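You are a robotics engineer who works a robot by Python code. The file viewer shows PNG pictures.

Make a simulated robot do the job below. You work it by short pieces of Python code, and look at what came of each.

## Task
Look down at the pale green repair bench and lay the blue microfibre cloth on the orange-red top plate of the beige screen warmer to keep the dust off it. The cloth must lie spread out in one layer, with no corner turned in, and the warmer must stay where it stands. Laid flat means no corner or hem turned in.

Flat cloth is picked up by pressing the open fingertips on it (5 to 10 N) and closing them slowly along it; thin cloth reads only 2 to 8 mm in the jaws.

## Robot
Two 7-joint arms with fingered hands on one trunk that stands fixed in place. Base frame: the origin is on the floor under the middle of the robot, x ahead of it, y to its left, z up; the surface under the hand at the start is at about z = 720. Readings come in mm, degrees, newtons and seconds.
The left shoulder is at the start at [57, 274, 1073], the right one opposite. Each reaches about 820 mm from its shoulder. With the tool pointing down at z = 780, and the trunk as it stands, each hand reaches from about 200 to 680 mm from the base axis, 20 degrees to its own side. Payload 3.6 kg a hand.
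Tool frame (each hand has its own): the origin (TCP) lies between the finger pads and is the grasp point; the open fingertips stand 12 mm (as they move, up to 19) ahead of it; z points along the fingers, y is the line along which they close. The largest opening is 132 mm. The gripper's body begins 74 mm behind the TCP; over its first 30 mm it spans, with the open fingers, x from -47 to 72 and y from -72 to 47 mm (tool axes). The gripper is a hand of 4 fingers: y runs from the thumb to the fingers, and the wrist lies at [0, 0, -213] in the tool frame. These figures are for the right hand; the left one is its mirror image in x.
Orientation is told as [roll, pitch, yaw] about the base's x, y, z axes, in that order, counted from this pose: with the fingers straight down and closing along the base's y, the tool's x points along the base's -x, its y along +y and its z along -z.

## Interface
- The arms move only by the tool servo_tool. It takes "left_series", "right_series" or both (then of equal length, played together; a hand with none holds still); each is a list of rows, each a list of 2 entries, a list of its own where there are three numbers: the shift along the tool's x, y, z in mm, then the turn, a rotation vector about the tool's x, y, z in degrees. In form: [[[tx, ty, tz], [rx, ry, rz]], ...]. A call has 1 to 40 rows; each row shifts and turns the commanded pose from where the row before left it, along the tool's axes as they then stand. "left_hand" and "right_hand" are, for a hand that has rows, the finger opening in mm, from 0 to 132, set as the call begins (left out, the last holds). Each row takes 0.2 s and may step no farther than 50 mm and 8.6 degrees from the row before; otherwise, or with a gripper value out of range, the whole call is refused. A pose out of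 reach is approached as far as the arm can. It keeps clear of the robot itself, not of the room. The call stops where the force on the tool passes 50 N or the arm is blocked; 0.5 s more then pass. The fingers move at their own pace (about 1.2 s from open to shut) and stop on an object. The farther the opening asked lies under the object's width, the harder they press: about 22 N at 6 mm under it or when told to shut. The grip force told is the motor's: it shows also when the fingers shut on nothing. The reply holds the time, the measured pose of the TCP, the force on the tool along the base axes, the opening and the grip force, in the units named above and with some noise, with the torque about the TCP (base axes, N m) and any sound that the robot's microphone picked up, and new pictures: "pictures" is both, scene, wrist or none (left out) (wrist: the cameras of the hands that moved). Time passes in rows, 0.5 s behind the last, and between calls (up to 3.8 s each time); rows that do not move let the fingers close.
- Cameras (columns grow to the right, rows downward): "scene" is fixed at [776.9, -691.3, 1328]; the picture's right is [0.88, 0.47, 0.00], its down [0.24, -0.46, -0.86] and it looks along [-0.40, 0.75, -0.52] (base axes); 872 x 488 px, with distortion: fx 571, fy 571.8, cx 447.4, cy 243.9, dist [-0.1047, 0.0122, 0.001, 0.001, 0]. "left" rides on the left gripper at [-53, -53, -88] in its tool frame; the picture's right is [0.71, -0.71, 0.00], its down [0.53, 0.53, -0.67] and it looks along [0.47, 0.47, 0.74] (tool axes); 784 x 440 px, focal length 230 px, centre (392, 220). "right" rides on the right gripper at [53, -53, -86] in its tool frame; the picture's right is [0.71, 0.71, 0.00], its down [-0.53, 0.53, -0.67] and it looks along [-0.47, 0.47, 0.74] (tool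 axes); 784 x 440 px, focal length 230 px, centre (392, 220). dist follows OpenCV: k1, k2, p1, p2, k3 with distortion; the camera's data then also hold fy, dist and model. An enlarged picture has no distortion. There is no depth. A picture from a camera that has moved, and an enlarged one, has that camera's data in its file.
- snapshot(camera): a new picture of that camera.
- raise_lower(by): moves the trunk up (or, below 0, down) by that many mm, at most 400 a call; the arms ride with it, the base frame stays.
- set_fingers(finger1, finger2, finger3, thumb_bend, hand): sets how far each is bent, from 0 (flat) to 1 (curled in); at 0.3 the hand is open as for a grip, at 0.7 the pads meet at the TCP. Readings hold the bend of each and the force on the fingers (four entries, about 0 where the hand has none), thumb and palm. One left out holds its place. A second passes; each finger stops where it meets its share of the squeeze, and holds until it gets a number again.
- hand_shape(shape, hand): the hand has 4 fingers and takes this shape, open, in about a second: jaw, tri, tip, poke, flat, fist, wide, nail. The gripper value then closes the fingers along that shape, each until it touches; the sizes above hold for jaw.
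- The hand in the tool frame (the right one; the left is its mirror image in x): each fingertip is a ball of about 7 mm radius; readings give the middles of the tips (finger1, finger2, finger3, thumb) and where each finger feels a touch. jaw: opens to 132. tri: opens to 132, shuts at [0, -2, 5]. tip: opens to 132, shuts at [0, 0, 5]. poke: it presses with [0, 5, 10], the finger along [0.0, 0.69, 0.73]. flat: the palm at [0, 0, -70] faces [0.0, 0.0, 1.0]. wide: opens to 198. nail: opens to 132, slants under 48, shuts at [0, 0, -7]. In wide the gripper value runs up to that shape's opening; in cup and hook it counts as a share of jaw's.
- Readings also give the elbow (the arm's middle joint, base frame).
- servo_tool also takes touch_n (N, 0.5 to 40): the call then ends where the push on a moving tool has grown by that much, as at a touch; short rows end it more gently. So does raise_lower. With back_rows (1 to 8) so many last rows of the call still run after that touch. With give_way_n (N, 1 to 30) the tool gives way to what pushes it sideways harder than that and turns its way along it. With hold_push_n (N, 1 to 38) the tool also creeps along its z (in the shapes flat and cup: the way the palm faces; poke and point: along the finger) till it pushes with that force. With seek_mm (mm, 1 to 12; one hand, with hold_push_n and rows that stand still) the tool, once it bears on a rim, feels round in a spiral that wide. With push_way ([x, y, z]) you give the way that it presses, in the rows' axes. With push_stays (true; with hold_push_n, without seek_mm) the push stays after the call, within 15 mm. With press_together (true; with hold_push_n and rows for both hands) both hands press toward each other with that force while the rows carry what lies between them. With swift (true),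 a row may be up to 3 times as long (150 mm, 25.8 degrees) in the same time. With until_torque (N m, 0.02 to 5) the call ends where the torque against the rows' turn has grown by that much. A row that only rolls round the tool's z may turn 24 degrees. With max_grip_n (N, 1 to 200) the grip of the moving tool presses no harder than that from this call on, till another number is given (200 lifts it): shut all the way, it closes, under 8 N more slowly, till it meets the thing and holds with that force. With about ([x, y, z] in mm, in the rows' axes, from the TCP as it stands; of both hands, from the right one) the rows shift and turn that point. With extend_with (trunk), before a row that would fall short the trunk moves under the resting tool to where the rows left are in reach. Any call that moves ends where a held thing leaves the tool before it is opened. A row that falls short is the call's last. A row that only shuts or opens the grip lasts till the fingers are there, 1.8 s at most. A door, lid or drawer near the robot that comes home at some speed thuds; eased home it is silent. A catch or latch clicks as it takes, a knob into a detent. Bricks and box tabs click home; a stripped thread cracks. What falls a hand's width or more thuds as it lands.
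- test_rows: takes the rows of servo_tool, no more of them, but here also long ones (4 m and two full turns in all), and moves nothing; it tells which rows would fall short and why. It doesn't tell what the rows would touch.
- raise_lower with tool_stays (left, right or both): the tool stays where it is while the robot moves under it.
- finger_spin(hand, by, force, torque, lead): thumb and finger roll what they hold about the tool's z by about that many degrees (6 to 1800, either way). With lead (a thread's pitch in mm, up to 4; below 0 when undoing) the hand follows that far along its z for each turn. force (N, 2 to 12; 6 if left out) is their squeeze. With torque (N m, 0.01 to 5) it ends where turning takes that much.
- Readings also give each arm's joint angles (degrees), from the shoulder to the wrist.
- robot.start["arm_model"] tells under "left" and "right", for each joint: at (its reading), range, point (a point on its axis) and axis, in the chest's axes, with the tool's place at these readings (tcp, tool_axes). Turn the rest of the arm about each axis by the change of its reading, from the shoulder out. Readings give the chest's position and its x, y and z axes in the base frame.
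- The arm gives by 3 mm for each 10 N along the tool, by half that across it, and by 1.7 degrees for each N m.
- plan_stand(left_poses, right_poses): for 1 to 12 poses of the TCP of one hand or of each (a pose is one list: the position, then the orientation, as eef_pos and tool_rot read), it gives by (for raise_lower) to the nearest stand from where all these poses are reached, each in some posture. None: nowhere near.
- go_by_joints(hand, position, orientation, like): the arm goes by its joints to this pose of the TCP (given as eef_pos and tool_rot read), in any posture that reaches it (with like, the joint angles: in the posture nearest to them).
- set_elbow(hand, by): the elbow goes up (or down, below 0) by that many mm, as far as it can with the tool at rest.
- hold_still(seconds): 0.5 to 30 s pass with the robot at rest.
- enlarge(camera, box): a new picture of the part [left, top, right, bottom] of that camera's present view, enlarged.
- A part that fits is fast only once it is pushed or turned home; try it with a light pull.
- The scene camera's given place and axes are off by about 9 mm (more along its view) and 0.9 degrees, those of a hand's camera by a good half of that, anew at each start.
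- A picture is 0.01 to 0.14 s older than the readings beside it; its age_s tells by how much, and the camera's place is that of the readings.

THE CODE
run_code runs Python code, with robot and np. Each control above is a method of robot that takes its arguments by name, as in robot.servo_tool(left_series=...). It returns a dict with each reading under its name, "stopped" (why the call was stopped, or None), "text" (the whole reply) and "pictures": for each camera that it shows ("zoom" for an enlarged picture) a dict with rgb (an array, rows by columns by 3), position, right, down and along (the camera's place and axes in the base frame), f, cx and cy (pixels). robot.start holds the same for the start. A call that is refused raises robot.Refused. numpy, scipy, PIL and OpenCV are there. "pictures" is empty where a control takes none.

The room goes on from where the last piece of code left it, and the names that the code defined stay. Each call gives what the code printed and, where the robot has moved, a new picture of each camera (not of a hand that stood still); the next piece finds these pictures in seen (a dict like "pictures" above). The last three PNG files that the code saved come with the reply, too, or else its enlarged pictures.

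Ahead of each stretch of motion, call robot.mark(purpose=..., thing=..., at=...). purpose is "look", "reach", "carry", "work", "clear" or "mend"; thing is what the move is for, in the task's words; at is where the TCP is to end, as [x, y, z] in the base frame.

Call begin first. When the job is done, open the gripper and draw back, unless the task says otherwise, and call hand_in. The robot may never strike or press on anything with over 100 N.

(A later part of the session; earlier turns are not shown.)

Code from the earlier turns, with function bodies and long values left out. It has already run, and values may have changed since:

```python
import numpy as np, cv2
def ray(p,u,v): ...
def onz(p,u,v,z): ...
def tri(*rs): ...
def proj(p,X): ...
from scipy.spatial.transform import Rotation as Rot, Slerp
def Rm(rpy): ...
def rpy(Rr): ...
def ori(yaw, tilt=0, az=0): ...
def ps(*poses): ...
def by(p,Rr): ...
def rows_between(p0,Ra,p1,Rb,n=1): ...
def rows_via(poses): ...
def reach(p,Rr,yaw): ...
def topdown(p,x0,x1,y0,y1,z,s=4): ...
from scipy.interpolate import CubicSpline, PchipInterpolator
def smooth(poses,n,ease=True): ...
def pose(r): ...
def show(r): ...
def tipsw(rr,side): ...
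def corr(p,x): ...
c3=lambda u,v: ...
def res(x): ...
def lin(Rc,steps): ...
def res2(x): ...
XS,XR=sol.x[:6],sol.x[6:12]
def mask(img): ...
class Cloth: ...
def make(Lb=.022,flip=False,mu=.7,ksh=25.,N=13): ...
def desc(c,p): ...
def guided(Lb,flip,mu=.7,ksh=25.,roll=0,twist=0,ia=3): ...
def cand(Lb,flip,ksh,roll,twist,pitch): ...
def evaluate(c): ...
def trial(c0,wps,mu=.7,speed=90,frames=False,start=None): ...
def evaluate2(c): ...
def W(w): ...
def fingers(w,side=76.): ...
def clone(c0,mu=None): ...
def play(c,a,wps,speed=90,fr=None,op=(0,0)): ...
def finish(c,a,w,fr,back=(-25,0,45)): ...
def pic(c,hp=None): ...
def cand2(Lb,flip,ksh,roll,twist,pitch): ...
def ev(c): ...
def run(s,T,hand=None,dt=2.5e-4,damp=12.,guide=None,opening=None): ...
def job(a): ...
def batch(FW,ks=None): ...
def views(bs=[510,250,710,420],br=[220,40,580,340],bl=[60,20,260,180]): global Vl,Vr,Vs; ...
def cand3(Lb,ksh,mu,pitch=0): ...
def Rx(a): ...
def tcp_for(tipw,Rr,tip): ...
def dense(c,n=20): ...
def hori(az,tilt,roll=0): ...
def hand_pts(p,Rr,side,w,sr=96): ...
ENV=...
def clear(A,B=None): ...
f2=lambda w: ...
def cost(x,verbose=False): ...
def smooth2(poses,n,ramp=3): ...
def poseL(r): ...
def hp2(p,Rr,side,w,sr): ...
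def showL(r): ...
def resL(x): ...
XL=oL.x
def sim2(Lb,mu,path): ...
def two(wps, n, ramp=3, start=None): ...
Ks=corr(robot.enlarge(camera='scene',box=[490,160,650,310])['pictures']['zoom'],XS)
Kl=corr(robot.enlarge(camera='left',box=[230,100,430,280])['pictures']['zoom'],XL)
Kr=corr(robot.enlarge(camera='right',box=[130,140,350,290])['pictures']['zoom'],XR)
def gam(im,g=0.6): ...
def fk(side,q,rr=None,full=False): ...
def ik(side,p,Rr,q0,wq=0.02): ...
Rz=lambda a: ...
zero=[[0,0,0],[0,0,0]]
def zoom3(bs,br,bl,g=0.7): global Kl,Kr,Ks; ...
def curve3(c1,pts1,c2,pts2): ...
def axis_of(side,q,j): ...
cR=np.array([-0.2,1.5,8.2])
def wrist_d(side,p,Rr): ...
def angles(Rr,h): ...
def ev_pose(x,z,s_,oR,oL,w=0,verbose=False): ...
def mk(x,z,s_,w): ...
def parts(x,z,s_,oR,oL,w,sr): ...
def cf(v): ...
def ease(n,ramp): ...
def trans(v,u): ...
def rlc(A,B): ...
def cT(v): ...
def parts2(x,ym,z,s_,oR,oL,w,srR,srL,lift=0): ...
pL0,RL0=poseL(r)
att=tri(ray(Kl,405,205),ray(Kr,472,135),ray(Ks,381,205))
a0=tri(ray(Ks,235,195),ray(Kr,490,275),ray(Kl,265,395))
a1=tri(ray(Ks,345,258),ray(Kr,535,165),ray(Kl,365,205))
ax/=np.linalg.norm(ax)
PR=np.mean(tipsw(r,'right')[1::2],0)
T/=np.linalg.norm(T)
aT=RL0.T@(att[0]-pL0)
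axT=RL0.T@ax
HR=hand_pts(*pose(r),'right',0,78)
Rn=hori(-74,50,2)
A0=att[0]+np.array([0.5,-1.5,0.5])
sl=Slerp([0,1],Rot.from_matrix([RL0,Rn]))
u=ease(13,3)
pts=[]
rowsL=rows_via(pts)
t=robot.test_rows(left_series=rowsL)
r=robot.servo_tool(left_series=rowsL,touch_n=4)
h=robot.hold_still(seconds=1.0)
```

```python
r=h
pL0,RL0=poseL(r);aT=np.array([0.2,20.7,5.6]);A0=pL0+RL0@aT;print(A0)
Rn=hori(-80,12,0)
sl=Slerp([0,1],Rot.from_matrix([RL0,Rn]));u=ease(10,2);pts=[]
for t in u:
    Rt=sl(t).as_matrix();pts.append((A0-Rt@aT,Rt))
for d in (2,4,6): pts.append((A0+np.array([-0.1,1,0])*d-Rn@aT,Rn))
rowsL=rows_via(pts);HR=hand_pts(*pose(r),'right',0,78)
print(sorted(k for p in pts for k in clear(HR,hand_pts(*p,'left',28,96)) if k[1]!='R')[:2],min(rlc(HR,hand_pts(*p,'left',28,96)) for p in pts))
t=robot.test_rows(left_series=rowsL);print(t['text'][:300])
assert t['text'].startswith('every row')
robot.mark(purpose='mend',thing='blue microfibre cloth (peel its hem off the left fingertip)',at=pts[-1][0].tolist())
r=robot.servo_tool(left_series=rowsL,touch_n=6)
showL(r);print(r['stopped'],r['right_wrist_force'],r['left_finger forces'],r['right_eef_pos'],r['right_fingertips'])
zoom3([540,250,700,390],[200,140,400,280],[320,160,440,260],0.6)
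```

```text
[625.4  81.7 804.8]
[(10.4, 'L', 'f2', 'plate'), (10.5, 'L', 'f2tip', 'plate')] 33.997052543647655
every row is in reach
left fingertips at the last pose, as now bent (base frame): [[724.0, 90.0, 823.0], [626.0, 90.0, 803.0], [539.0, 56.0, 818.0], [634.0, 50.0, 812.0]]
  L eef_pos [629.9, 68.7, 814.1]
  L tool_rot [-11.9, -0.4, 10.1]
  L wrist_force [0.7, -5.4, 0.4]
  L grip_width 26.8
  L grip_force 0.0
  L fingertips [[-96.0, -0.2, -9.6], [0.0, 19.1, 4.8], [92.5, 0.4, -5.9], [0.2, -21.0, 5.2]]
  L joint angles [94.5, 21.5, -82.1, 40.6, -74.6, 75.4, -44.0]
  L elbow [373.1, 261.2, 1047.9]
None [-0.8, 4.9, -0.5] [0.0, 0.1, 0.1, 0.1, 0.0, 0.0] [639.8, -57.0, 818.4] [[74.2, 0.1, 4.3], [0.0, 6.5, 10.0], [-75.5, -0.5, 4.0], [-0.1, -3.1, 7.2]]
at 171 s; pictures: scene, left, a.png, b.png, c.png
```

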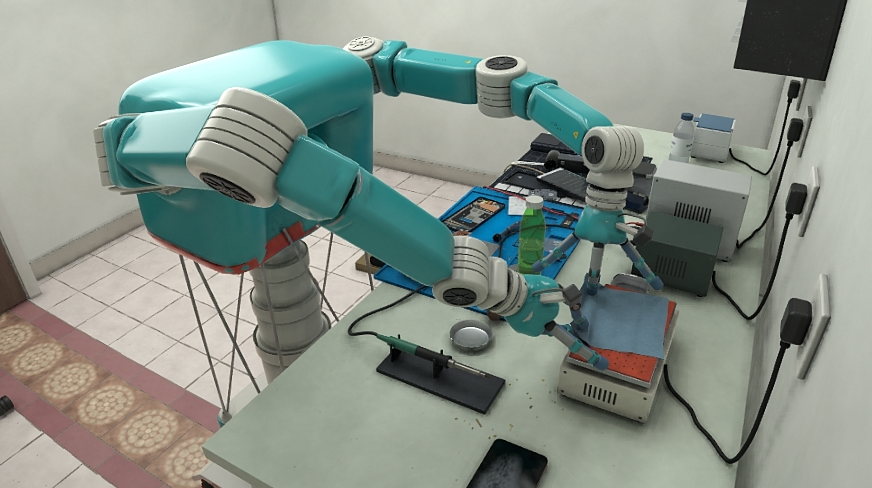

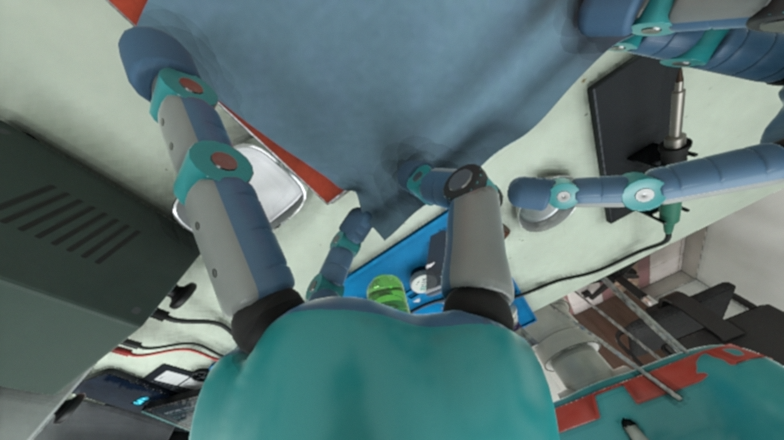

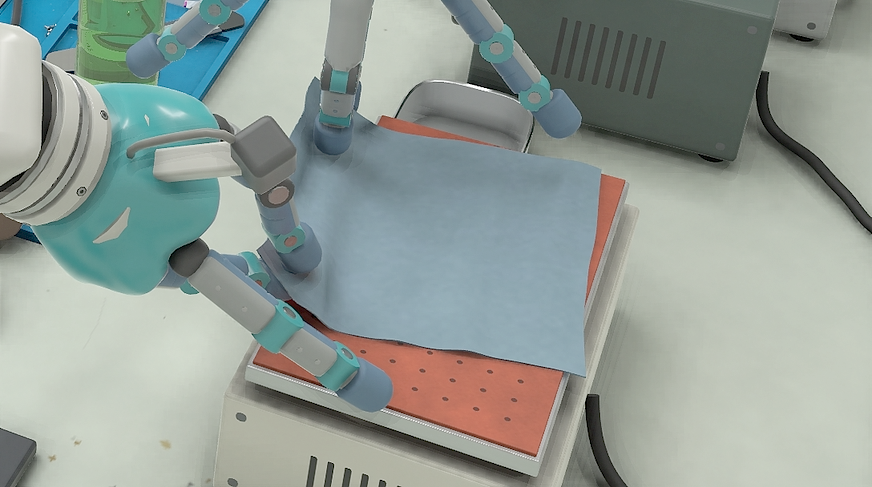

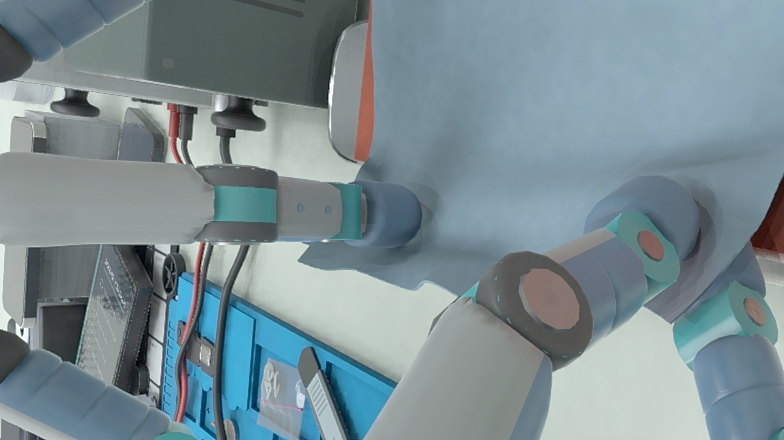

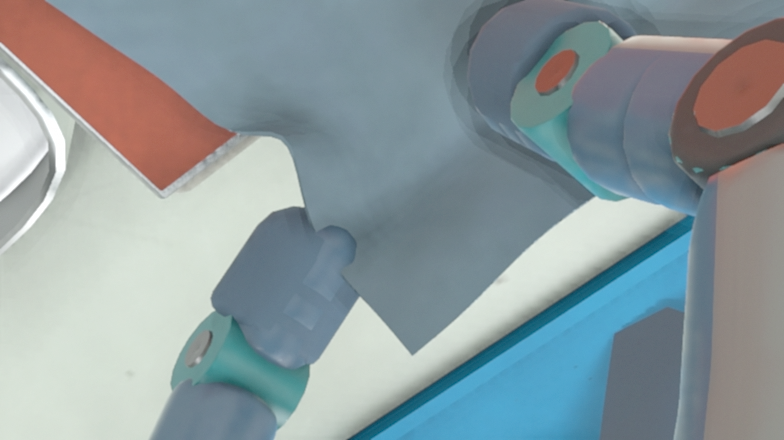

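```python
pL0,RL0=poseL(r)
p1=pL0+np.array([-2,20,0])
rowsL=[zero]*2+rows_between(pL0,RL0,p1,RL0,8)
print(robot.test_rows(left_series=rowsL)['text'][:40])
robot.mark(purpose='mend',thing='blue microfibre cloth (pull its hem off the left fingertip)',at=p1.tolist())
r=robot.servo_tool(left_series=rowsL,right_series=[zero]*10,right_hand=0,max_grip_n=16,touch_n=8)
showL(r);print(r['stopped'],r['right_wrist_force'],r['right_grip_force'],r['right_eef_pos'],r['right_fingertips'])
zoom3([540,250,700,390],[200,140,440,280],[320,160,440,260],0.6)
```

```text
every row is in reach
left fingertips at
  L eef_pos [627.1, 91.5, 812.2]
  L tool_rot [-11.8, -0.3, 10.2]
  L wrist_force [-0.3, 0.6, 0.5]
  L grip_width 27.7
  L grip_force 0.0
  L fingertips [[-96.0, -0.2, -9.6], [-0.8, 20.7, 4.4], [92.5, 0.4, -5.9], [0.2, -21.0, 5.2]]
  L joint angles [93.6, 26.2, -82.2, 46.1, -74.9, 75.0, -43.2]
  L elbow [374.9, 290.7, 1047.8]
None [-1.1, 0.1, 0.5] 15.9 [640.2, -57.9, 818.2] [[74.2, 0.1, 4.3], [-0.4, 6.0, 9.7], [-75.5, -0.5, 4.0], [-0.1, -3.1, 7.2]]
at 173 s; pictures: scene, left, a.png, b.png, c.png
```

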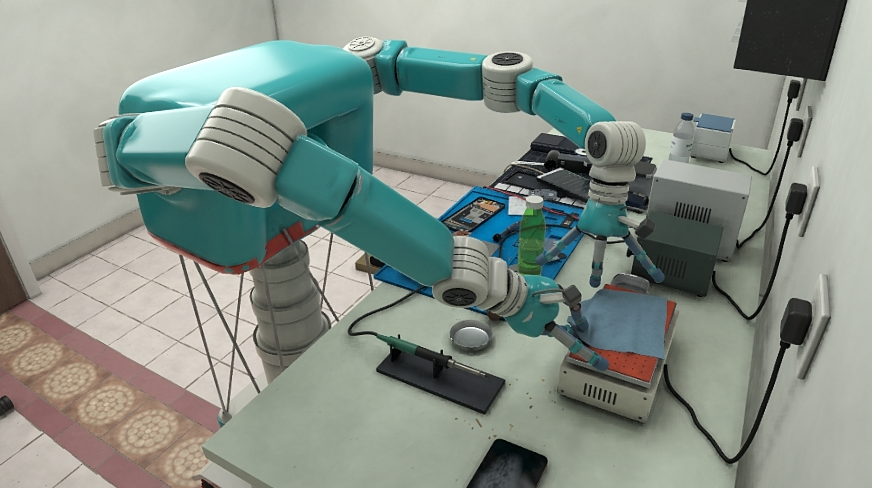

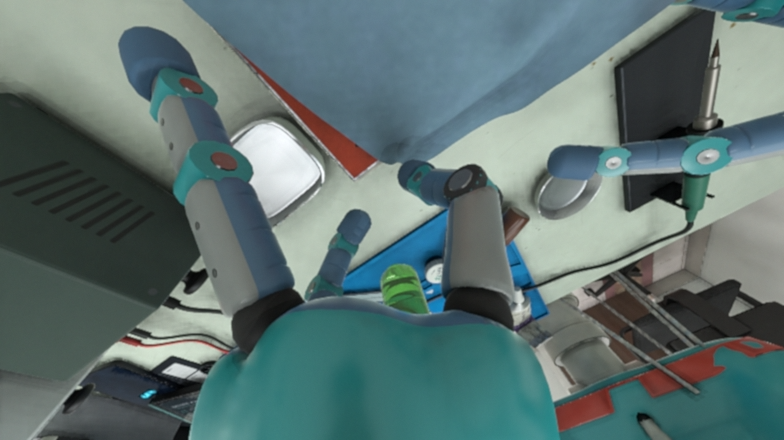

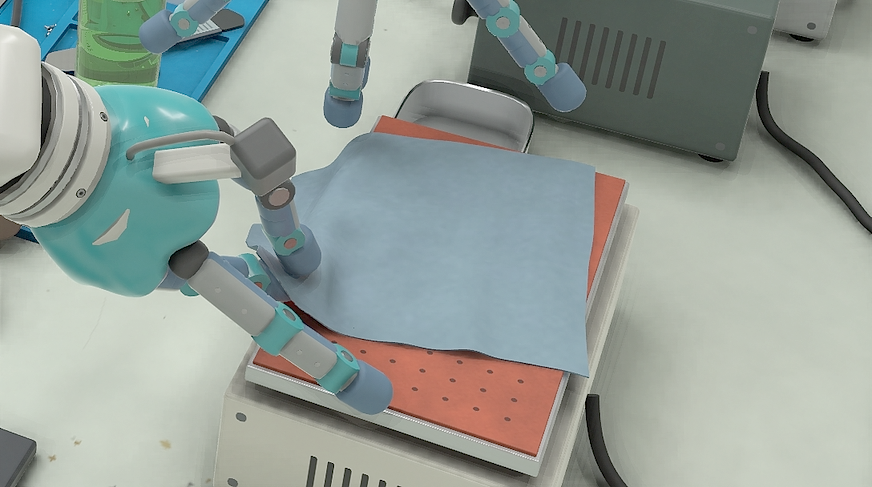

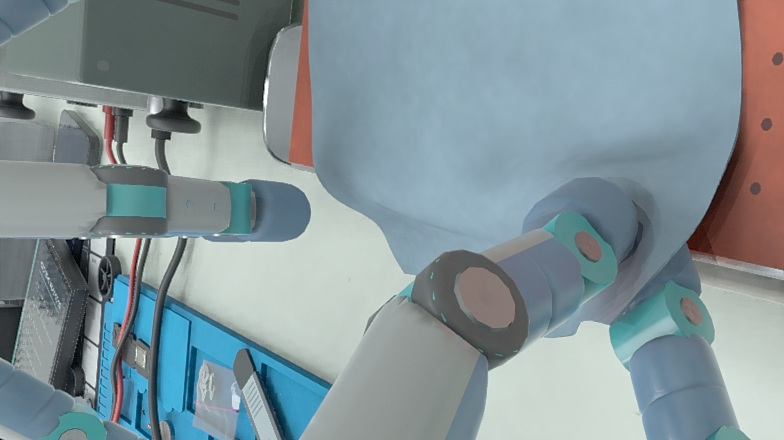

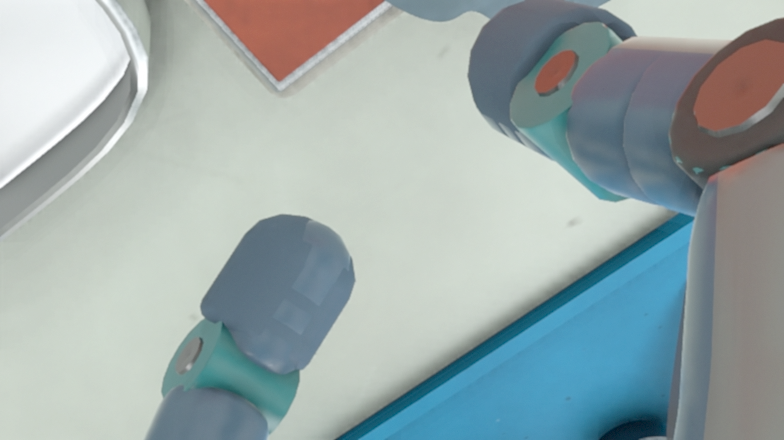

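```python
zoom3([560,265,660,345],[260,170,400,280],[340,60,620,200],0.6)
Ls=corr(robot.snapshot(camera='left')['pictures']['left'],XL);Ss=corr(robot.snapshot(camera='scene')['pictures']['scene'],XS)
for X in ([615,70,770],[625,70,765],[610,70,785],[641,80,795]): print(X,np.round(proj(Ks,X)),np.round(proj(Kr,X)),np.round(proj(Kl,X)))
```

```text
[615, 70, 770] [263. 212.] [346. 214.] [206. 334.]
[625, 70, 765] [297. 237.] [366. 178.] [182. 298.]
[610, 70, 785] [252. 163.] [293. 234.] [231. 372.]
[641, 80, 795] [379. 144.] [247. 104.] [128. 313.]
at 173 s; pictures: a.png, b.png, c.png
```

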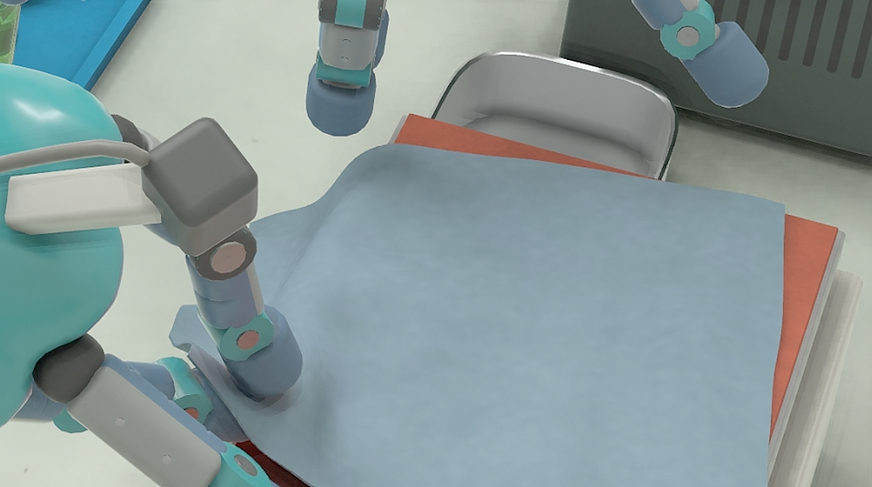

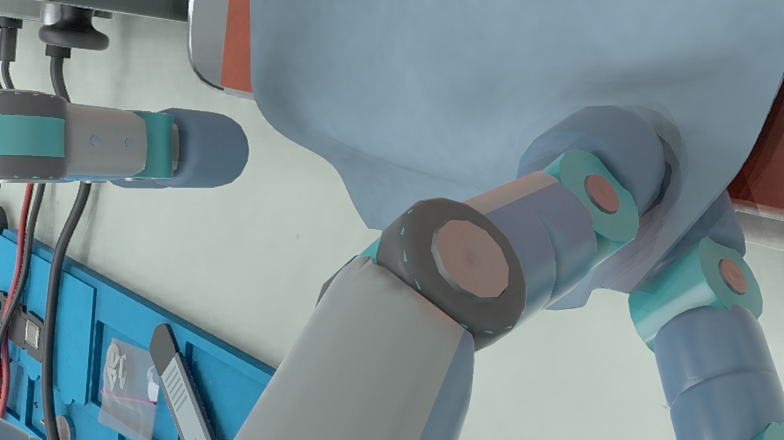

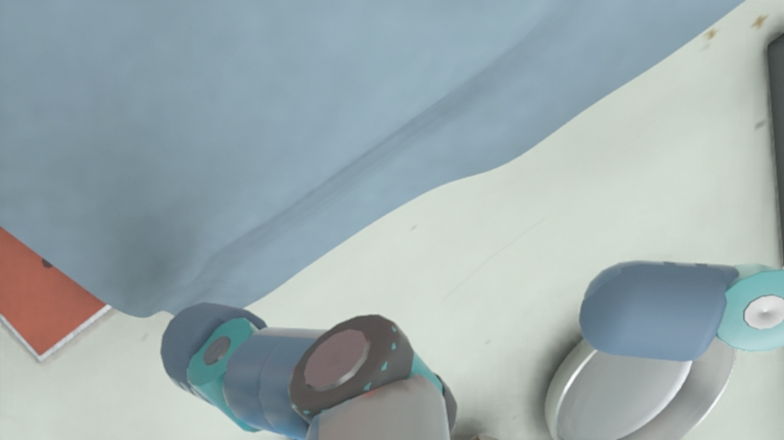

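```python
pR0,RR0=pose(r);pL0,RL0=poseL(r);PR0=pR0+RR0@cR
def path(ps,Rs,tp,tr,u):
    cs=PchipInterpolator(tp,np.array(ps,float));sl=Slerp(tr,Rot.from_matrix(Rs));return [(cs(t),sl(t).as_matrix()) for t in u]
RRh=hori(2,36,0);Hh=np.array([612,-35,1150.]);RLw=hori(-30,102,-104);pLw=np.array([505,45,1035.])
print(np.degrees(Rot.from_matrix(RL0.T@RLw).magnitude()))
u=ease(29,4)
A_=path([pR0,tcp_for([648,-45,900],RR0,cR),tcp_for([635,-38,1030],hori(30,48,2),cR),tcp_for(Hh,RRh,cR)],[RR0,RR0,hori(30,48,2),RRh],[0,.25,.6,1],[0,.2,.6,1],u)
B_=path([pL0,[625,135,890],[590,160,1000],[535,115,1040],pLw],[RL0,hori(-50,25,-15),hori(-35,62,-60),RLw],[0,.2,.5,.78,1],[0,.3,.65,1],u)
for p,q in list(zip(A_,B_))[::2]:
    HR_,HL_=hand_pts(*p,'right',0,78),hand_pts(*q,'left',40,96);c=clear(HR_,HL_)
    Pp=p[0]+p[1]@cR;cl=np.array([Pp+[0,5,-d] for d in range(50,190,20)]);dc=(np.linalg.norm(HL_[0][:,None]-cl[None],axis=2)-HL_[1][:,None]).min()
    print(np.round(p[0]),np.round(q[0]),[k for k in c if k[1]=='L'][0],[k for k in c if k[1]=='RL'][0],round(dc))
rowsR,rowsL=rows_via(A_),rows_via(B_);print(max(np.linalg.norm(k[1]) for k in rowsR+rowsL),max(np.linalg.norm(k[0]) for k in rowsR+rowsL))
print(robot.test_rows(left_series=rowsL,right_series=rowsR)['text'])
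q=np.array(r['left_joint angles'])
for p in B_[::3]+[B_[-1]]:
    q,e=ik('left',p[0],p[1],q);print(np.round(q),round(e,1),np.round(fk('left',q,full=True)[2][3]))
```

```text
155.53166906965632
[640. -58. 818.] [627.  92. 812.] (11.6, 'L', 'thtip', 'plate') (49.4, 'RL', 'side-1', 'th') 115
[641. -57. 826.] [627.  98. 822.] (20.4, 'L', 'thtip', 'plate') (55.6, 'RL', 'side-1', 'th') 121
[643. -55. 846.] [627. 112. 844.] (42.9, 'L', 'side+1', 'bottle') (69.9, 'RL', 'side-1', 'th') 136
[644. -52. 874.] [626. 129. 875.] (57.4, 'L', 'side+1', 'bottle') (65.0, 'RL', 'side-1', 'side+1') 154
[644. -50. 902.] [623. 140. 906.] (69.1, 'L', 'f2', 'cap') (55.9, 'RL', 'side-1', 'side+1') 156
[643. -47. 932.] [616. 149. 939.] (71.4, 'L', 'f2', 'cap') (51.9, 'RL', 'side-1', 'side+1') 154
[640. -45. 963.] [605. 156. 971.] (81.0, 'L', 'f2', 'cap') (57.0, 'RL', 'side-1', 'side+1') 161
[637. -43. 993.] [593. 160. 996.] (93.7, 'L', 'f2', 'cap') (62.1, 'RL', 'side-1', 'side+1') 166
[ 633.  -42. 1023.] [ 580.  157. 1012.] (105.2, 'L', 'f2', 'cap') (63.4, 'RL', 'side-1', 'side+1') 167
[ 629.  -40. 1050.] [ 563.  145. 1027.] (82.9, 'L', 'side-1', 'cap') (63.7, 'RL', 'side-1', 'side+1') 167
[ 625.  -39. 1076.] [ 546.  128. 1037.] (62.7, 'L', 'side-1', 'cap') (68.7, 'RL', 'side-1', 'side+1') 162
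[ 621.  -38. 1101.] [ 532.  110. 1040.] (51.7, 'L', 'side-1', 'cap') (73.9, 'RL', 'side-1', 'side+1') 151
[ 616.  -37. 1124.] [ 520.   88. 1040.] (60.3, 'L', 'side-1', 'cap') (81.1, 'RL', 'side-1', 'side+1') 138
[ 611.  -36. 1145.] [ 511.   63. 1038.] (48.9, 'L', 'cam', 'cap') (91.6, 'RL', 'side-1', 'side+1') 127
[ 609.  -35. 1155.] [ 506.   48. 1036.] (38.7, 'L', 'cam', 'cap') (100.0, 'RL', 'side-1', 'side+1') 117
7.692120038424515 18.03643548117198
every row is in reach
left fingertips at the last pose, as now bent (base frame): [[503.0, 20.0, 943.0], [500.0, 25.0, 1042.0], [497.0, 76.0, 1122.0], [522.0, 59.0, 1032.0]]
right fingertips at the last pose, as now bent (base frame): [[614.0, -111.0, 1154.0], [610.0, -36.0, 1145.0], [609.0, 39.0, 1154.0], [616.0, -36.0, 1153.0]]
[ 93.  26. -82.  45. -75.  75. -44.] 0.0 [ 374.  286. 1048.]
[ 94.  31. -82.  52. -74.  73. -35.] 0.0 [ 371.  313. 1060.]
[ 95.  41. -81.  64. -74.  69. -16.] 0.0 [ 360.  362. 1085.]
[ 98.  49. -80.  74. -75.  66.   6.] 0.0 [ 343.  397. 1112.]
[ 98.  61. -78.  88. -75.  56.  29.] 0.0 [ 311.  448. 1126.]
[ 97.  70. -76. 103. -86.  42.  59.] 0.0 [ 277.  487. 1131.]
[  88.   72.  -65.  117. -117.   43.  105.] 0.0 [ 268.  504. 1106.]
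[  72.   67.  -50.  127. -141.   45.  133.] 0.0 [ 271.  508. 1044.]
[  52.   47.  -33.  132. -164.   53.  141.] 0.0 [279. 459. 910.]
[  26.  -23.   -5.  130. -164.   58.   75.] 1.5 [154. 147. 771.]
[  23.  -23.   -8.  129. -164.   52.   77.] 4.8 [142. 147. 766.]
at 173 s; pictures: scene
```

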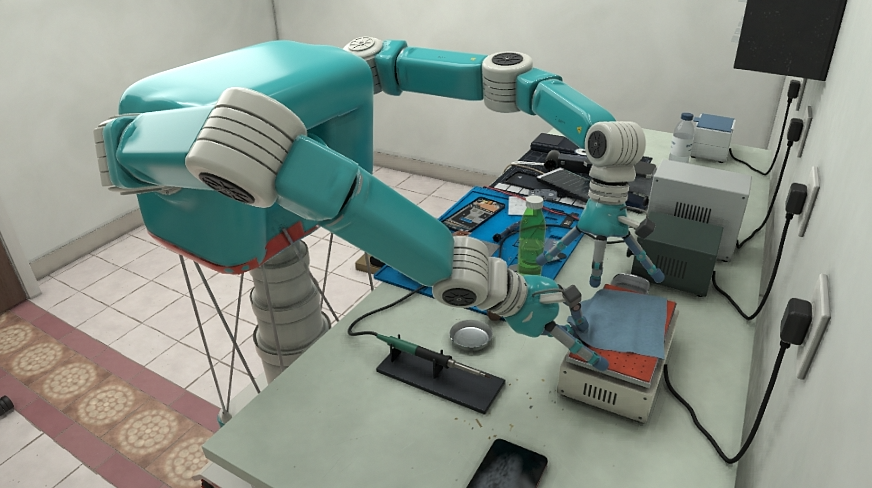

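```python
def elbow_clear(side,p,Rr):
    _,_,P=fk(side,r[side+'_joint angles'],full=True);S=P[1];L1=np.linalg.norm(P[3]-S);Wc=p-213*Rr[:,2];L2=np.linalg.norm(P[5]-P[3])
    d=np.linalg.norm(Wc-S);n=(Wc-S)/d;a=(L1**2-L2**2+d*d)/(2*d);rad=np.sqrt(max(L1**2-a*a,0));e1=np.cross(n,[0,0,1]);e1/=np.linalg.norm(e1);e2=np.cross(n,e1)
    best=(1e9,);lowz=1e9
    for th in np.radians(np.arange(0,360,10)):
        E=S+a*n+rad*(np.cos(th)*e1+np.sin(th)*e2);lowz=min(lowz,E[2])
        pts=np.array([E*(1-t)+Wc*t for t in np.linspace(0,1,8)]);rr=np.r_[62,[48]*7]
        for k in ('bench','mat','bottle','cap','iron'):
            lo,hi=ENV[k];c=(np.linalg.norm(pts-np.clip(pts,lo,hi),axis=1)-rr).min()
            if c<best[0]: best=(round(float(c)),k,np.round(E).tolist())
    return best,round(lowz),round(d)
RRh=hori(0,38,0);Hh=np.array([678,-115,1155.]);RLw=hori(-36,102,-104);pLw=np.array([582,-42,1042.])
u=ease(29,4)
A_=path([pR0,tcp_for([652,-52,900],RR0,cR),tcp_for([665,-80,1030],hori(30,48,2),cR),tcp_for(Hh,RRh,cR)],[RR0,RR0,hori(30,48,2),RRh],[0,.25,.6,1],[0,.2,.6,1],u)
B_=path([pL0,[632,125,895],[635,115,1005],[610,50,1045],pLw],[RL0,hori(-52,25,-15),hori(-42,62,-60),RLw],[0,.2,.5,.75,1],[0,.3,.65,1],u)
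for p,q in list(zip(A_,B_))[::2]+[(A_[-1],B_[-1])]:
    HR_,HL_=hand_pts(*p,'right',0,78),hand_pts(*q,'left',40,96);c=clear(HR_,HL_)
    Pp=p[0]+p[1]@cR;cl=np.array([Pp+[0,5,-d] for d in range(50,190,20)]);dc=(np.linalg.norm(HL_[0][:,None]-cl[None],axis=2)-HL_[1][:,None]).min()
    print(np.round(p[0]),np.round(q[0]),[k for k in c if k[1]=='L'][0],[k for k in c if k[1]=='RL'][0][0],round(dc),elbow_clear('left',*q),round(wrist_d('right',*p)))
rowsR,rowsL=rows_via(A_),rows_via(B_);print(max(np.linalg.norm(k[1]) for k in rowsR+rowsL),max(np.linalg.norm(k[0]) for k in rowsR+rowsL))
t=robot.test_rows(left_series=rowsL,right_series=rowsR);print(t['text'],t.keys())
q=np.array(r['left_joint angles'])
for p in B_[::3]+[B_[-1]]:
    q,e=ik('left',p[0],p[1],q);print(np.round(q),round(e,1),np.round(fk('left',q,full=True)[2][3]))
```

```text
[640. -58. 818.] [627.  92. 812.] (11.6, 'L', 'thtip', 'plate') 49.4 115 ((43, 'cap', [347.0, 203.0, 947.0]), 947, 576) 484
[641. -57. 826.] [628.  97. 823.] (21.0, 'L', 'thtip', 'plate') 56.2 122 ((46, 'cap', [347.0, 208.0, 944.0]), 944, 572) 483
[643. -57. 846.] [629. 110. 846.] (45.3, 'L', 'thtip', 'plate') 70.1 137 ((54, 'cap', [344.0, 199.0, 943.0]), 941, 561) 481
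[645. -56. 874.] [631. 123. 879.] (64.9, 'L', 'side+1', 'bottle') 63.8 154 ((64, 'cap', [346.0, 206.0, 943.0]), 941, 548) 479
[648. -56. 902.] [633. 125. 911.] (80.2, 'L', 'f2', 'cap') 50.2 152 ((74, 'cap', [348.0, 207.0, 946.0]), 944, 537) 477
[650. -58. 932.] [634. 123. 944.] (88.8, 'L', 'f2', 'cap') 41.1 145 ((81, 'cap', [350.0, 208.0, 952.0]), 949, 527) 477
[653. -64. 963.] [635. 120. 975.] (102.7, 'L', 'f2', 'cap') 45.8 149 ((81, 'cap', [351.0, 216.0, 948.0]), 945, 512) 479
[656. -71. 993.] [ 635.  116. 1000.] (117.1, 'L', 'f2', 'cap') 52.6 154 ((81, 'cap', [347.0, 220.0, 937.0]), 934, 493) 483
[ 659.  -79. 1023.] [ 633.  107. 1018.] (130.9, 'L', 'f2', 'cap') 56.1 157 ((82, 'bottle', [339.0, 217.0, 919.0]), 916, 469) 490
[ 662.  -86. 1050.] [ 624.   86. 1035.] (128.9, 'L', 'side-1', 'cap') 53.4 155 ((83, 'mat', [330.0, 236.0, 895.0]), 895, 440) 499
[ 665.  -92. 1077.] [ 613.   59. 1044.] (118.5, 'L', 'side-1', 'cap') 50.4 138 ((61, 'mat', [314.0, 227.0, 873.0]), 873, 420) 512
[ 668.  -99. 1102.] [ 605.   34. 1045.] (121.3, 'L', 'cam', 'cap') 49.5 126 ((34, 'mat', [291.0, 218.0, 846.0]), 846, 405) 528
[ 670. -105. 1127.] [ 596.    6. 1045.] (92.7, 'L', 'cam', 'cap') 57.0 116 ((11, 'mat', [265.0, 206.0, 823.0]), 823, 398) 546
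[ 673. -111. 1149.] [ 588.  -22. 1043.] (84.3, 'L', 'wrist', 'cap') 72.6 110 ((-4, 'mat', [241.0, 193.0, 808.0]), 808, 400) 564
[ 674. -115. 1160.] [ 583.  -39. 1042.] (80.2, 'L', 'wrist', 'cap') 84.9 105 ((-6, 'mat', [248.0, 219.0, 806.0]), 802, 405) 575
[ 674. -115. 1162.] [ 582.  -42. 1042.] (80.3, 'L', 'wrist', 'cap') 87.7 105 ((-7, 'mat', [246.0, 217.0, 805.0]), 801, 407) 577
7.300402228821525 18.262998860851887
every row is in reach
left fingertips at the last pose, as now bent (base frame): [[577.0, -67.0, 949.0], [575.0, -61.0, 1048.0], [577.0, -10.0, 1128.0], [600.0, -29.0, 1038.0]]
right fingertips at the last pose, as now bent (base frame): [[678.0, -191.0, 1158.0], [677.0, -116.0, 1150.0], [677.0, -41.0, 1158.0], [682.0, -116.0, 1158.0]] dict_keys(['stopped', 'text', 'every row is in reach', 'left fingertips at the last pose, as now bent (base frame)', 'right fingertips at the last pose, as now bent (base frame)', 'pictures'])
[ 93.  26. -82.  45. -75.  75. -44.] 0.0 [ 374.  286. 1048.]
[ 94.  30. -82.  51. -74.  74. -36.] 0.0 [ 372.  310. 1060.]
[ 96.  39. -80.  60. -73.  71. -18.] 0.0 [ 363.  351. 1085.]
[ 99.  44. -80.  67. -74.  67.   3.] 0.0 [ 353.  372. 1111.]
[ 99.  51. -77.  75. -72.  58.  21.] 0.0 [ 337.  404. 1121.]
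[ 99.  57. -76.  85. -76.  44.  45.] 0.0 [ 321.  434. 1125.]
[  94.   59.  -71.   97. -104.   37.   88.] 0.0 [ 317.  445. 1110.]
[  79.   52.  -54.  105. -131.   37.  116.] 0.0 [ 328.  438. 1036.]
[  63.   35.  -40.  108. -159.   40.  133.] 0.0 [329. 387. 927.]
[  42.  -13.   -9.  105. -164.   43.   89.] 0.1 [234. 179. 801.]
[  40.  -22.   -5.  104. -164.   40.   81.] 0.0 [209. 141. 802.]
at 173 s; pictures: scene
```

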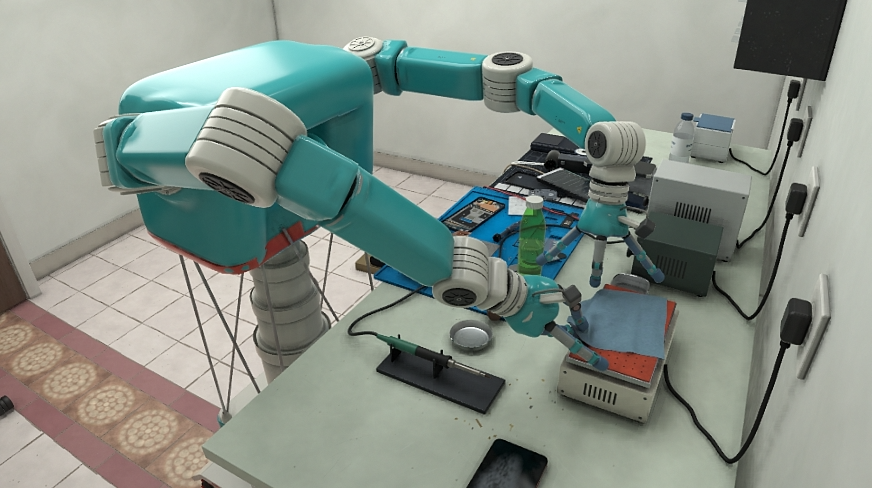

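```python
RRh=hori(-10,38,0);Hh=np.array([672,-108,1160.]);RLw=hori(-44,92,-100);pLw=np.array([585,-20,1052.])
u=ease(28,4)
A_=path([pR0,tcp_for([652,-52,900],RR0,cR),tcp_for([662,-80,1035],hori(26,48,2),cR),tcp_for(Hh,RRh,cR)],[RR0,RR0,hori(26,48,2),RRh],[0,.25,.6,1],[0,.2,.6,1],u)
B_=path([pL0,[632,125,895],[635,122,1005],[612,65,1048],pLw],[RL0,hori(-54,24,-15),hori(-46,58,-58),RLw],[0,.2,.5,.75,1],[0,.3,.65,1],u)
for p,q in list(zip(A_,B_))[::2]:
    HR_,HL_=hand_pts(*p,'right',0,78),hand_pts(*q,'left',40,96);c=clear(HR_,HL_)
    Pp=p[0]+p[1]@cR;cl=np.array([Pp+[0,5,-d] for d in range(50,190,20)]);dc=(np.linalg.norm(HL_[0][:,None]-cl[None],axis=2)-HL_[1][:,None]).min()
    print(np.round(p[0]),np.round(q[0]),[k for k in c if k[1]=='L'][0],[k for k in c if k[1]=='RL'][0][0],round(dc),elbow_clear('left',*q),round(wrist_d('right',*p)))
rowsR,rowsL=rows_via(A_),rows_via(B_);print(max(np.linalg.norm(k[1]) for k in rowsR+rowsL),max(np.linalg.norm(k[0]) for k in rowsR+rowsL))
t=robot.test_rows(left_series=rowsL,right_series=rowsR);print(t['text'])
for s_,P_ in (('left',B_),('right',A_)):
  q=np.array(r[s_+'_joint angles'])
  for p in P_[::4]:
    q,e=ik(s_,p[0],p[1],q);print(np.round(q),round(e,1),np.round(fk(s_,q,full=True)[2][3]))
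```

```text
[640. -58. 818.] [627.  92. 812.] (11.6, 'L', 'thtip', 'plate') 49.4 115 ((43, 'cap', [347.0, 203.0, 947.0]), 947, 576) 484
[641. -57. 827.] [628.  98. 823.] (21.4, 'L', 'thtip', 'plate') 56.2 122 ((46, 'cap', [347.0, 208.0, 945.0]), 945, 572) 483
[643. -57. 847.] [630. 111. 848.] (45.4, 'L', 'side+1', 'bottle') 70.7 137 ((55, 'cap', [345.0, 199.0, 944.0]), 943, 562) 481
[646. -56. 876.] [631. 124. 882.] (65.6, 'L', 'side+1', 'cap') 64.8 154 ((66, 'cap', [348.0, 206.0, 946.0]), 944, 550) 479
[648. -56. 906.] [633. 125. 915.] (82.2, 'L', 'f2', 'cap') 50.8 153 ((78, 'cap', [350.0, 207.0, 952.0]), 949, 540) 476
[650. -59. 938.] [634. 124. 949.] (92.6, 'L', 'f2', 'cap') 43.6 147 ((82, 'cap', [353.0, 211.0, 957.0]), 955, 530) 475
[653. -66. 971.] [635. 123. 981.] (107.7, 'L', 'f2', 'cap') 47.6 151 ((82, 'cap', [354.0, 220.0, 955.0]), 953, 517) 476
[ 655.  -74. 1004.] [ 635.  122. 1005.] (122.1, 'L', 'f2', 'cap') 53.1 156 ((81, 'cap', [348.0, 198.0, 953.0]), 943, 500) 480
[ 657.  -81. 1036.] [ 631.  112. 1024.] (135.4, 'L', 'f2', 'cap') 54.5 157 ((81, 'cap', [340.0, 191.0, 936.0]), 925, 475) 488
[ 659.  -87. 1064.] [ 622.   90. 1040.] (131.7, 'L', 'side-1', 'cap') 50.3 154 ((82, 'bottle', [332.0, 208.0, 909.0]), 906, 449) 500
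[ 662.  -92. 1092.] [ 612.   65. 1048.] (118.7, 'L', 'side-1', 'cap') 47.5 144 ((74, 'mat', [324.0, 236.0, 886.0]), 886, 432) 516
[ 664.  -98. 1119.] [ 603.   40. 1050.] (119.9, 'L', 'side-1', 'cap') 48.7 131 ((50, 'mat', [306.0, 226.0, 862.0]), 862, 417) 537
[ 666. -103. 1144.] [ 594.   12. 1052.] (105.2, 'L', 'cam', 'cap') 57.3 119 ((28, 'mat', [284.0, 213.0, 840.0]), 840, 405) 560
[ 667. -106. 1160.] [ 588.  -10. 1052.] (94.1, 'L', 'cam', 'cap') 68.9 113 ((15, 'mat', [267.0, 202.0, 827.0]), 827, 401) 577
[ 668. -108. 1167.] [ 585.  -20. 1052.] (93.6, 'L', 'cam', 'cap') 75.2 110 ((10, 'mat', [260.0, 196.0, 822.0]), 822, 400) 585
7.0805359809863 18.9390478629127
every row is in reach
left fingertips at the last pose, as now bent (base frame): [[570.0, -28.0, 958.0], [576.0, -39.0, 1056.0], [591.0, -3.0, 1143.0], [605.0, -9.0, 1049.0]]
right fingertips at the last pose, as now bent (base frame): [[659.0, -182.0, 1163.0], [671.0, -108.0, 1155.0], [684.0, -35.0, 1164.0], [676.0, -109.0, 1163.0]]
[ 93.  26. -82.  45. -75.  75. -44.] 0.0 [ 374.  286. 1048.]
[ 95.  33. -81.  54. -74.  73. -31.] 0.0 [ 370.  323. 1068.]
[ 99.  42. -80.  64. -73.  69.  -5.] 0.0 [ 356.  364. 1104.]
[100.  51. -76.  73. -70.  60.  19.] 0.0 [ 338.  403. 1122.]
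[ 99.  59. -76.  87. -76.  42.  51.] 0.0 [ 315.  440. 1129.]
[  90.   58.  -66.   99. -105.   31.   97.] 0.0 [ 318.  449. 1093.]
[  68.   41.  -42.  106. -142.   37.  127.] 0.0 [333. 407. 963.]
[  60.   27.  -35.  107. -160.   40.  136.] 0.0 [326. 354. 898.]
[ 109.   37. -127.   86.  -24.   -9.  -28.] 0.0 [ 358. -331. 1131.]
[ 113.   38. -127.   86.  -23.   -7.  -27.] 0.0 [ 353. -330. 1152.]
[ 122.   38. -132.   87.  -18.   -3.  -24.] 0.0 [ 335. -318. 1199.]
[ 136.   34. -141.   86.  -11.    3.  -15.] 0.0 [ 302. -283. 1255.]
[ 144.   32. -147.   82.  -15.   14.   -0.] 0.0 [ 272. -263. 1289.]
[ 148.   28. -147.   72.  -28.   31.   25.] 0.0 [ 257. -241. 1300.]
[ 147.   23. -147.   54.  -29.   53.   35.] 0.0 [ 264. -213. 1289.]
[ 143.   19. -147.   38.  -29.   67.   37.] 0.0 [ 280. -195. 1267.]
at 173 s; pictures: scene
```

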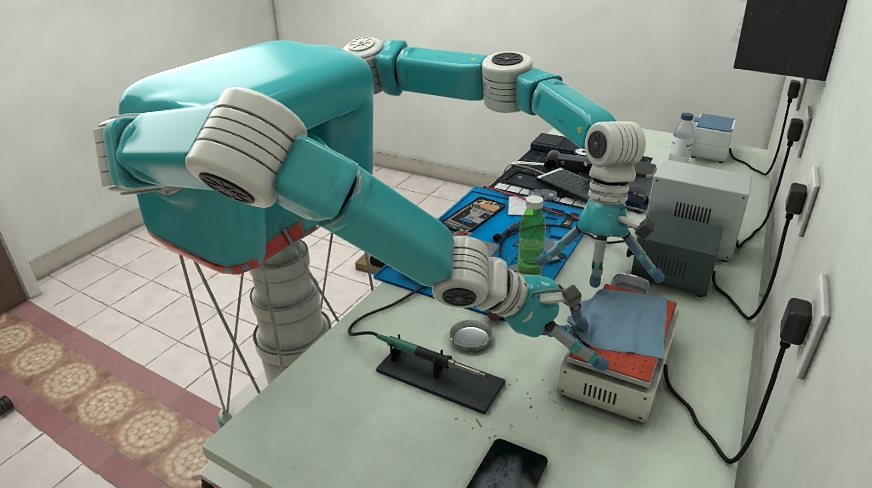

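```python
robot.mark(purpose='mend',thing='blue microfibre cloth (lift it to lay it straight again)',at=A_[-1][0].tolist())
r=robot.servo_tool(left_series=rowsL,right_series=rowsR,left_hand=40,right_hand=0,max_grip_n=8)
show(r);showL(r)
print(np.round(proj(corr(seen['scene'],XS),[660,-100,1060])))
```

```text
stopped None t 179.2
  eef_pos [670.9, -108.6, 1165.1]
  tool_rot [-37.9, -0.3, 80.4]
  wrist_force [-0.1, 1.3, -0.7]
  wrist_torque [-0.01, -0.02, 0.02]
  grip_width 0.0
  grip_force 8.0
  finger forces [0.1, 0.0, 0.1, 0.0, 0.0, 0.0]
  fingertips [[74.2, 0.1, 4.3], [-0.4, 6.0, 9.7], [-75.5, -0.5, 4.0], [-0.3, -3.4, 6.8]]
  joint angles [139.8, 22.6, -131.3, 37.9, -45.5, 69.7, 41.1]
  elbow [290.6, -212.6, 1258.0]
  L eef_pos [585.3, -21.2, 1052.3]
  L tool_rot [99.6, 79.5, -124.5]
  L wrist_force [0.1, 1.2, 0.8]
  L grip_width 38.4
  L grip_force 0.1
  L fingertips [[-96.0, -0.2, -9.6], [0.1, 25.7, 4.5], [92.5, 0.4, -5.9], [-0.1, -26.0, 5.3]]
  L joint angles [63.4, 30.6, -39.3, 107.2, -162.0, 39.4, 144.3]
  L elbow [333.8, 365.4, 914.7]
[605. 185.]
at 179 s; pictures: scene, right, left
```

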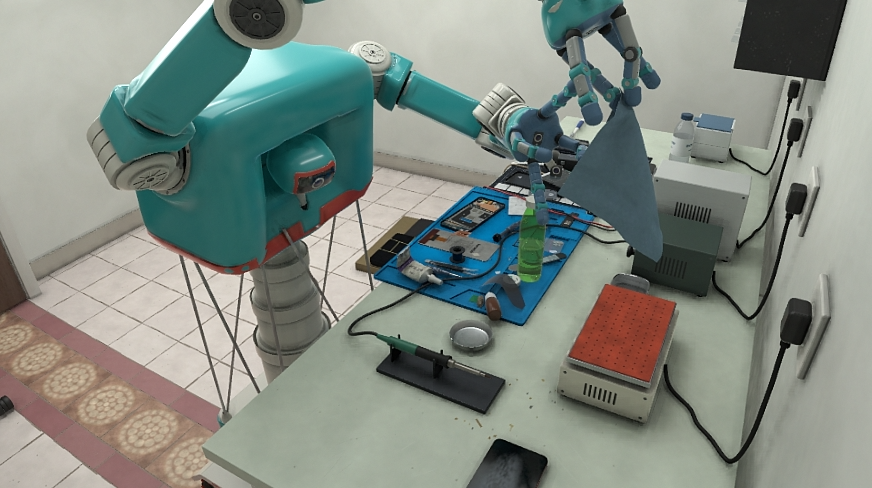

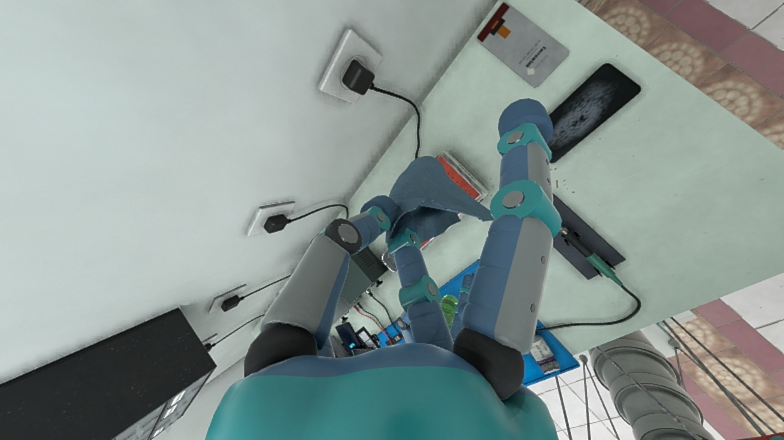

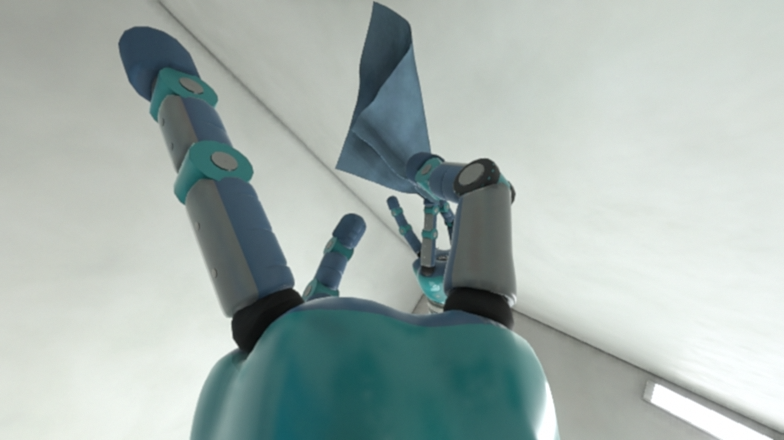

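```python
zoom3([510,80,710,280],[360,140,520,280],[280,0,500,230],0.55)
for s_ in ('right','left'):
    for X in tipsw(r,s_): print(s_,np.round(X,1),np.round(proj(Ks,X)),np.round(proj(Kr,X)),np.round(proj(Kl,X)))
```

```text
right [ 661.1 -182.2 1161.3] [397. 106.] [626. -81.] [402. 381.]
right [ 672.2 -108.4 1153.8] [468.  75.] [254. 226.] [477. 371.]
right [ 686.3  -34.6 1162.6] [539.  16.] [ -0. 406.] [604. 373.]
right [ 677.7 -109.4 1161.8] [483.  59.] [218. 208.] [486. 372.]
left [568.6 -28.8 957.6] [269. 343.] [482. 432.] [ -4. 121.]
left [ 570.9  -42.4 1057.2] [278. 192.] [465. 534.] [335. 428.]
left [ 590.3   -3.5 1143.1] [353.  17.] [237. 736.] [561. 536.]
left [ 607.    -6.6 1047.7] [362. 197.] [326. 490.] [455. 328.]
at 180 s; pictures: a.png, b.png, c.png
```

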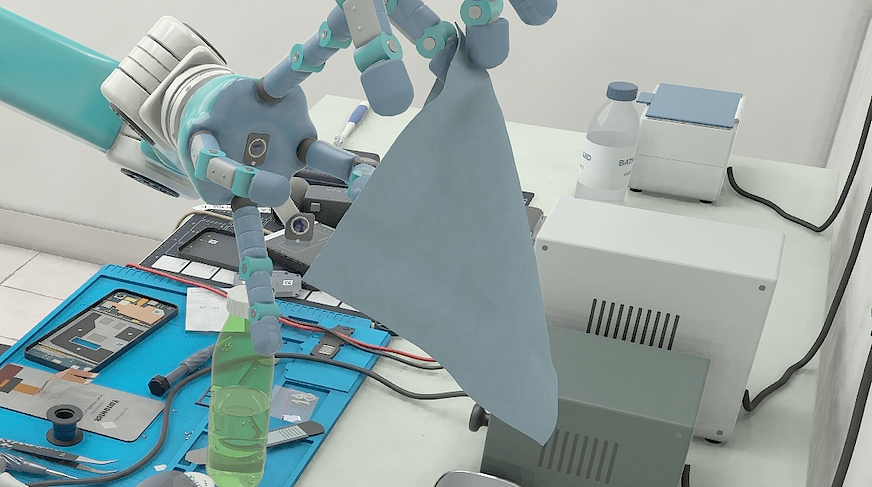

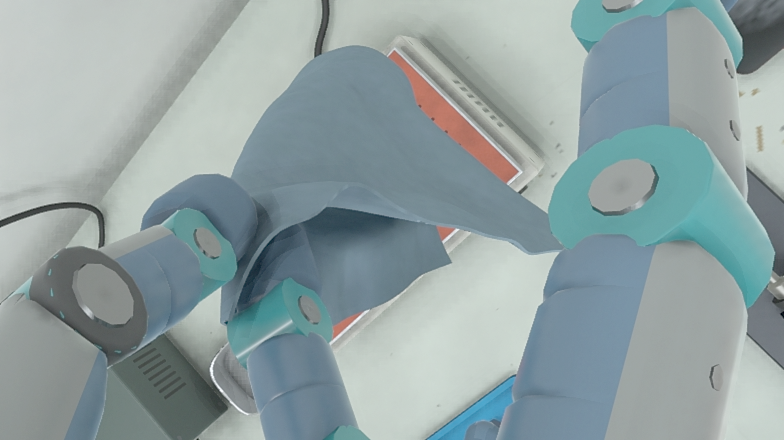

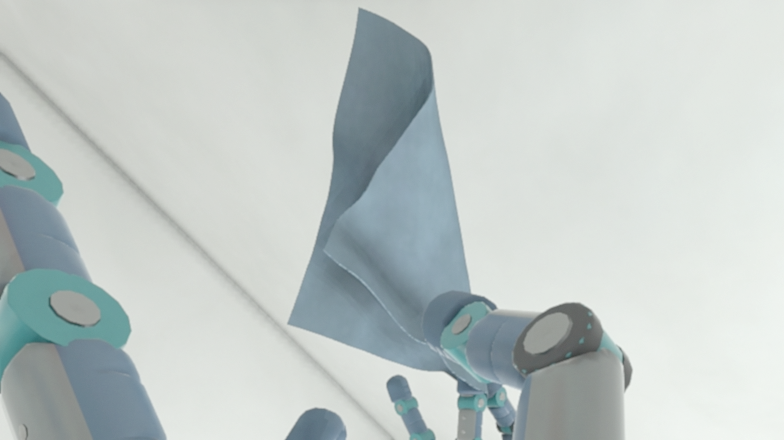

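```python
B=tri(ray(Kl,323,250),ray(Kr,451,263));print('RL',B,proj(Ks,B[0]))
A=tri(ray(Kl,288,323),ray(Ks,301,282));print('FR',A,proj(Kr,A[0]))
bt=tri(ray(Kl,359,8),ray(Ks,543,445));print('FL',bt,proj(Kr,bt[0]))
print('upper');hu=curve3(Kr,[(435,267),(420,273),(400,293),(380,303),(350,314),(332,322)],Kl,[(323,250),(340,265),(360,280),(385,310),(410,335),(440,350),(460,380)])
print('lower');hl=curve3(Kr,[(446,250),(441,238),(436,226)],Kl,[(323,250),(330,235),(338,217),(360,195),(385,158),(410,125),(433,88)])
Ks1,Kr1,Kl1=Ks,Kr,Kl
zoom3([560,90,660,200],[405,185,495,255],[320,80,420,200],0.5)
```

```text
RL (array([ 636.5,  -95.5, 1031.1]), [0.8280117227939308, 0.8280117227940522]) [364. 301.]
FR (array([ 611.6, -124.8, 1049. ]), [0.9110923319484058, 0.9110923319482098]) [577.  273.8]
FL (array([ 732. , -107.8,  979.9]), [2.069174399964412, 2.0691743999639947]) [331.8  50.4]
upper
(435, 267) [ 640.5  -96.1 1050.6] 0.0 [357. 278.]
(420, 273) [ 642.7  -98.6 1072.7] 0.0 [385. 310.]
(400, 293) [ 642.8  -95.3 1087.1] 0.0 [406. 331.]
(380, 303) [ 644.6  -92.6 1095.8] 0.0 [420. 340.]
(350, 314) [ 647.8  -88.7 1106. ] 0.0 [439. 349.]
(332, 322) [ 649.2  -91.8 1123.2] 0.0 [452. 369.]
lower
(446, 250) [ 641.6  -96.6 1029.7] 0.0 [328. 239.]
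(441, 238) [ 645.7  -98.2 1029.3] 0.0 [331. 232.]
(436, 226) [ 649.8  -99.7 1028.7] 0.0 [334. 225.]
at 180 s; pictures: a.png, b.png, c.png
```

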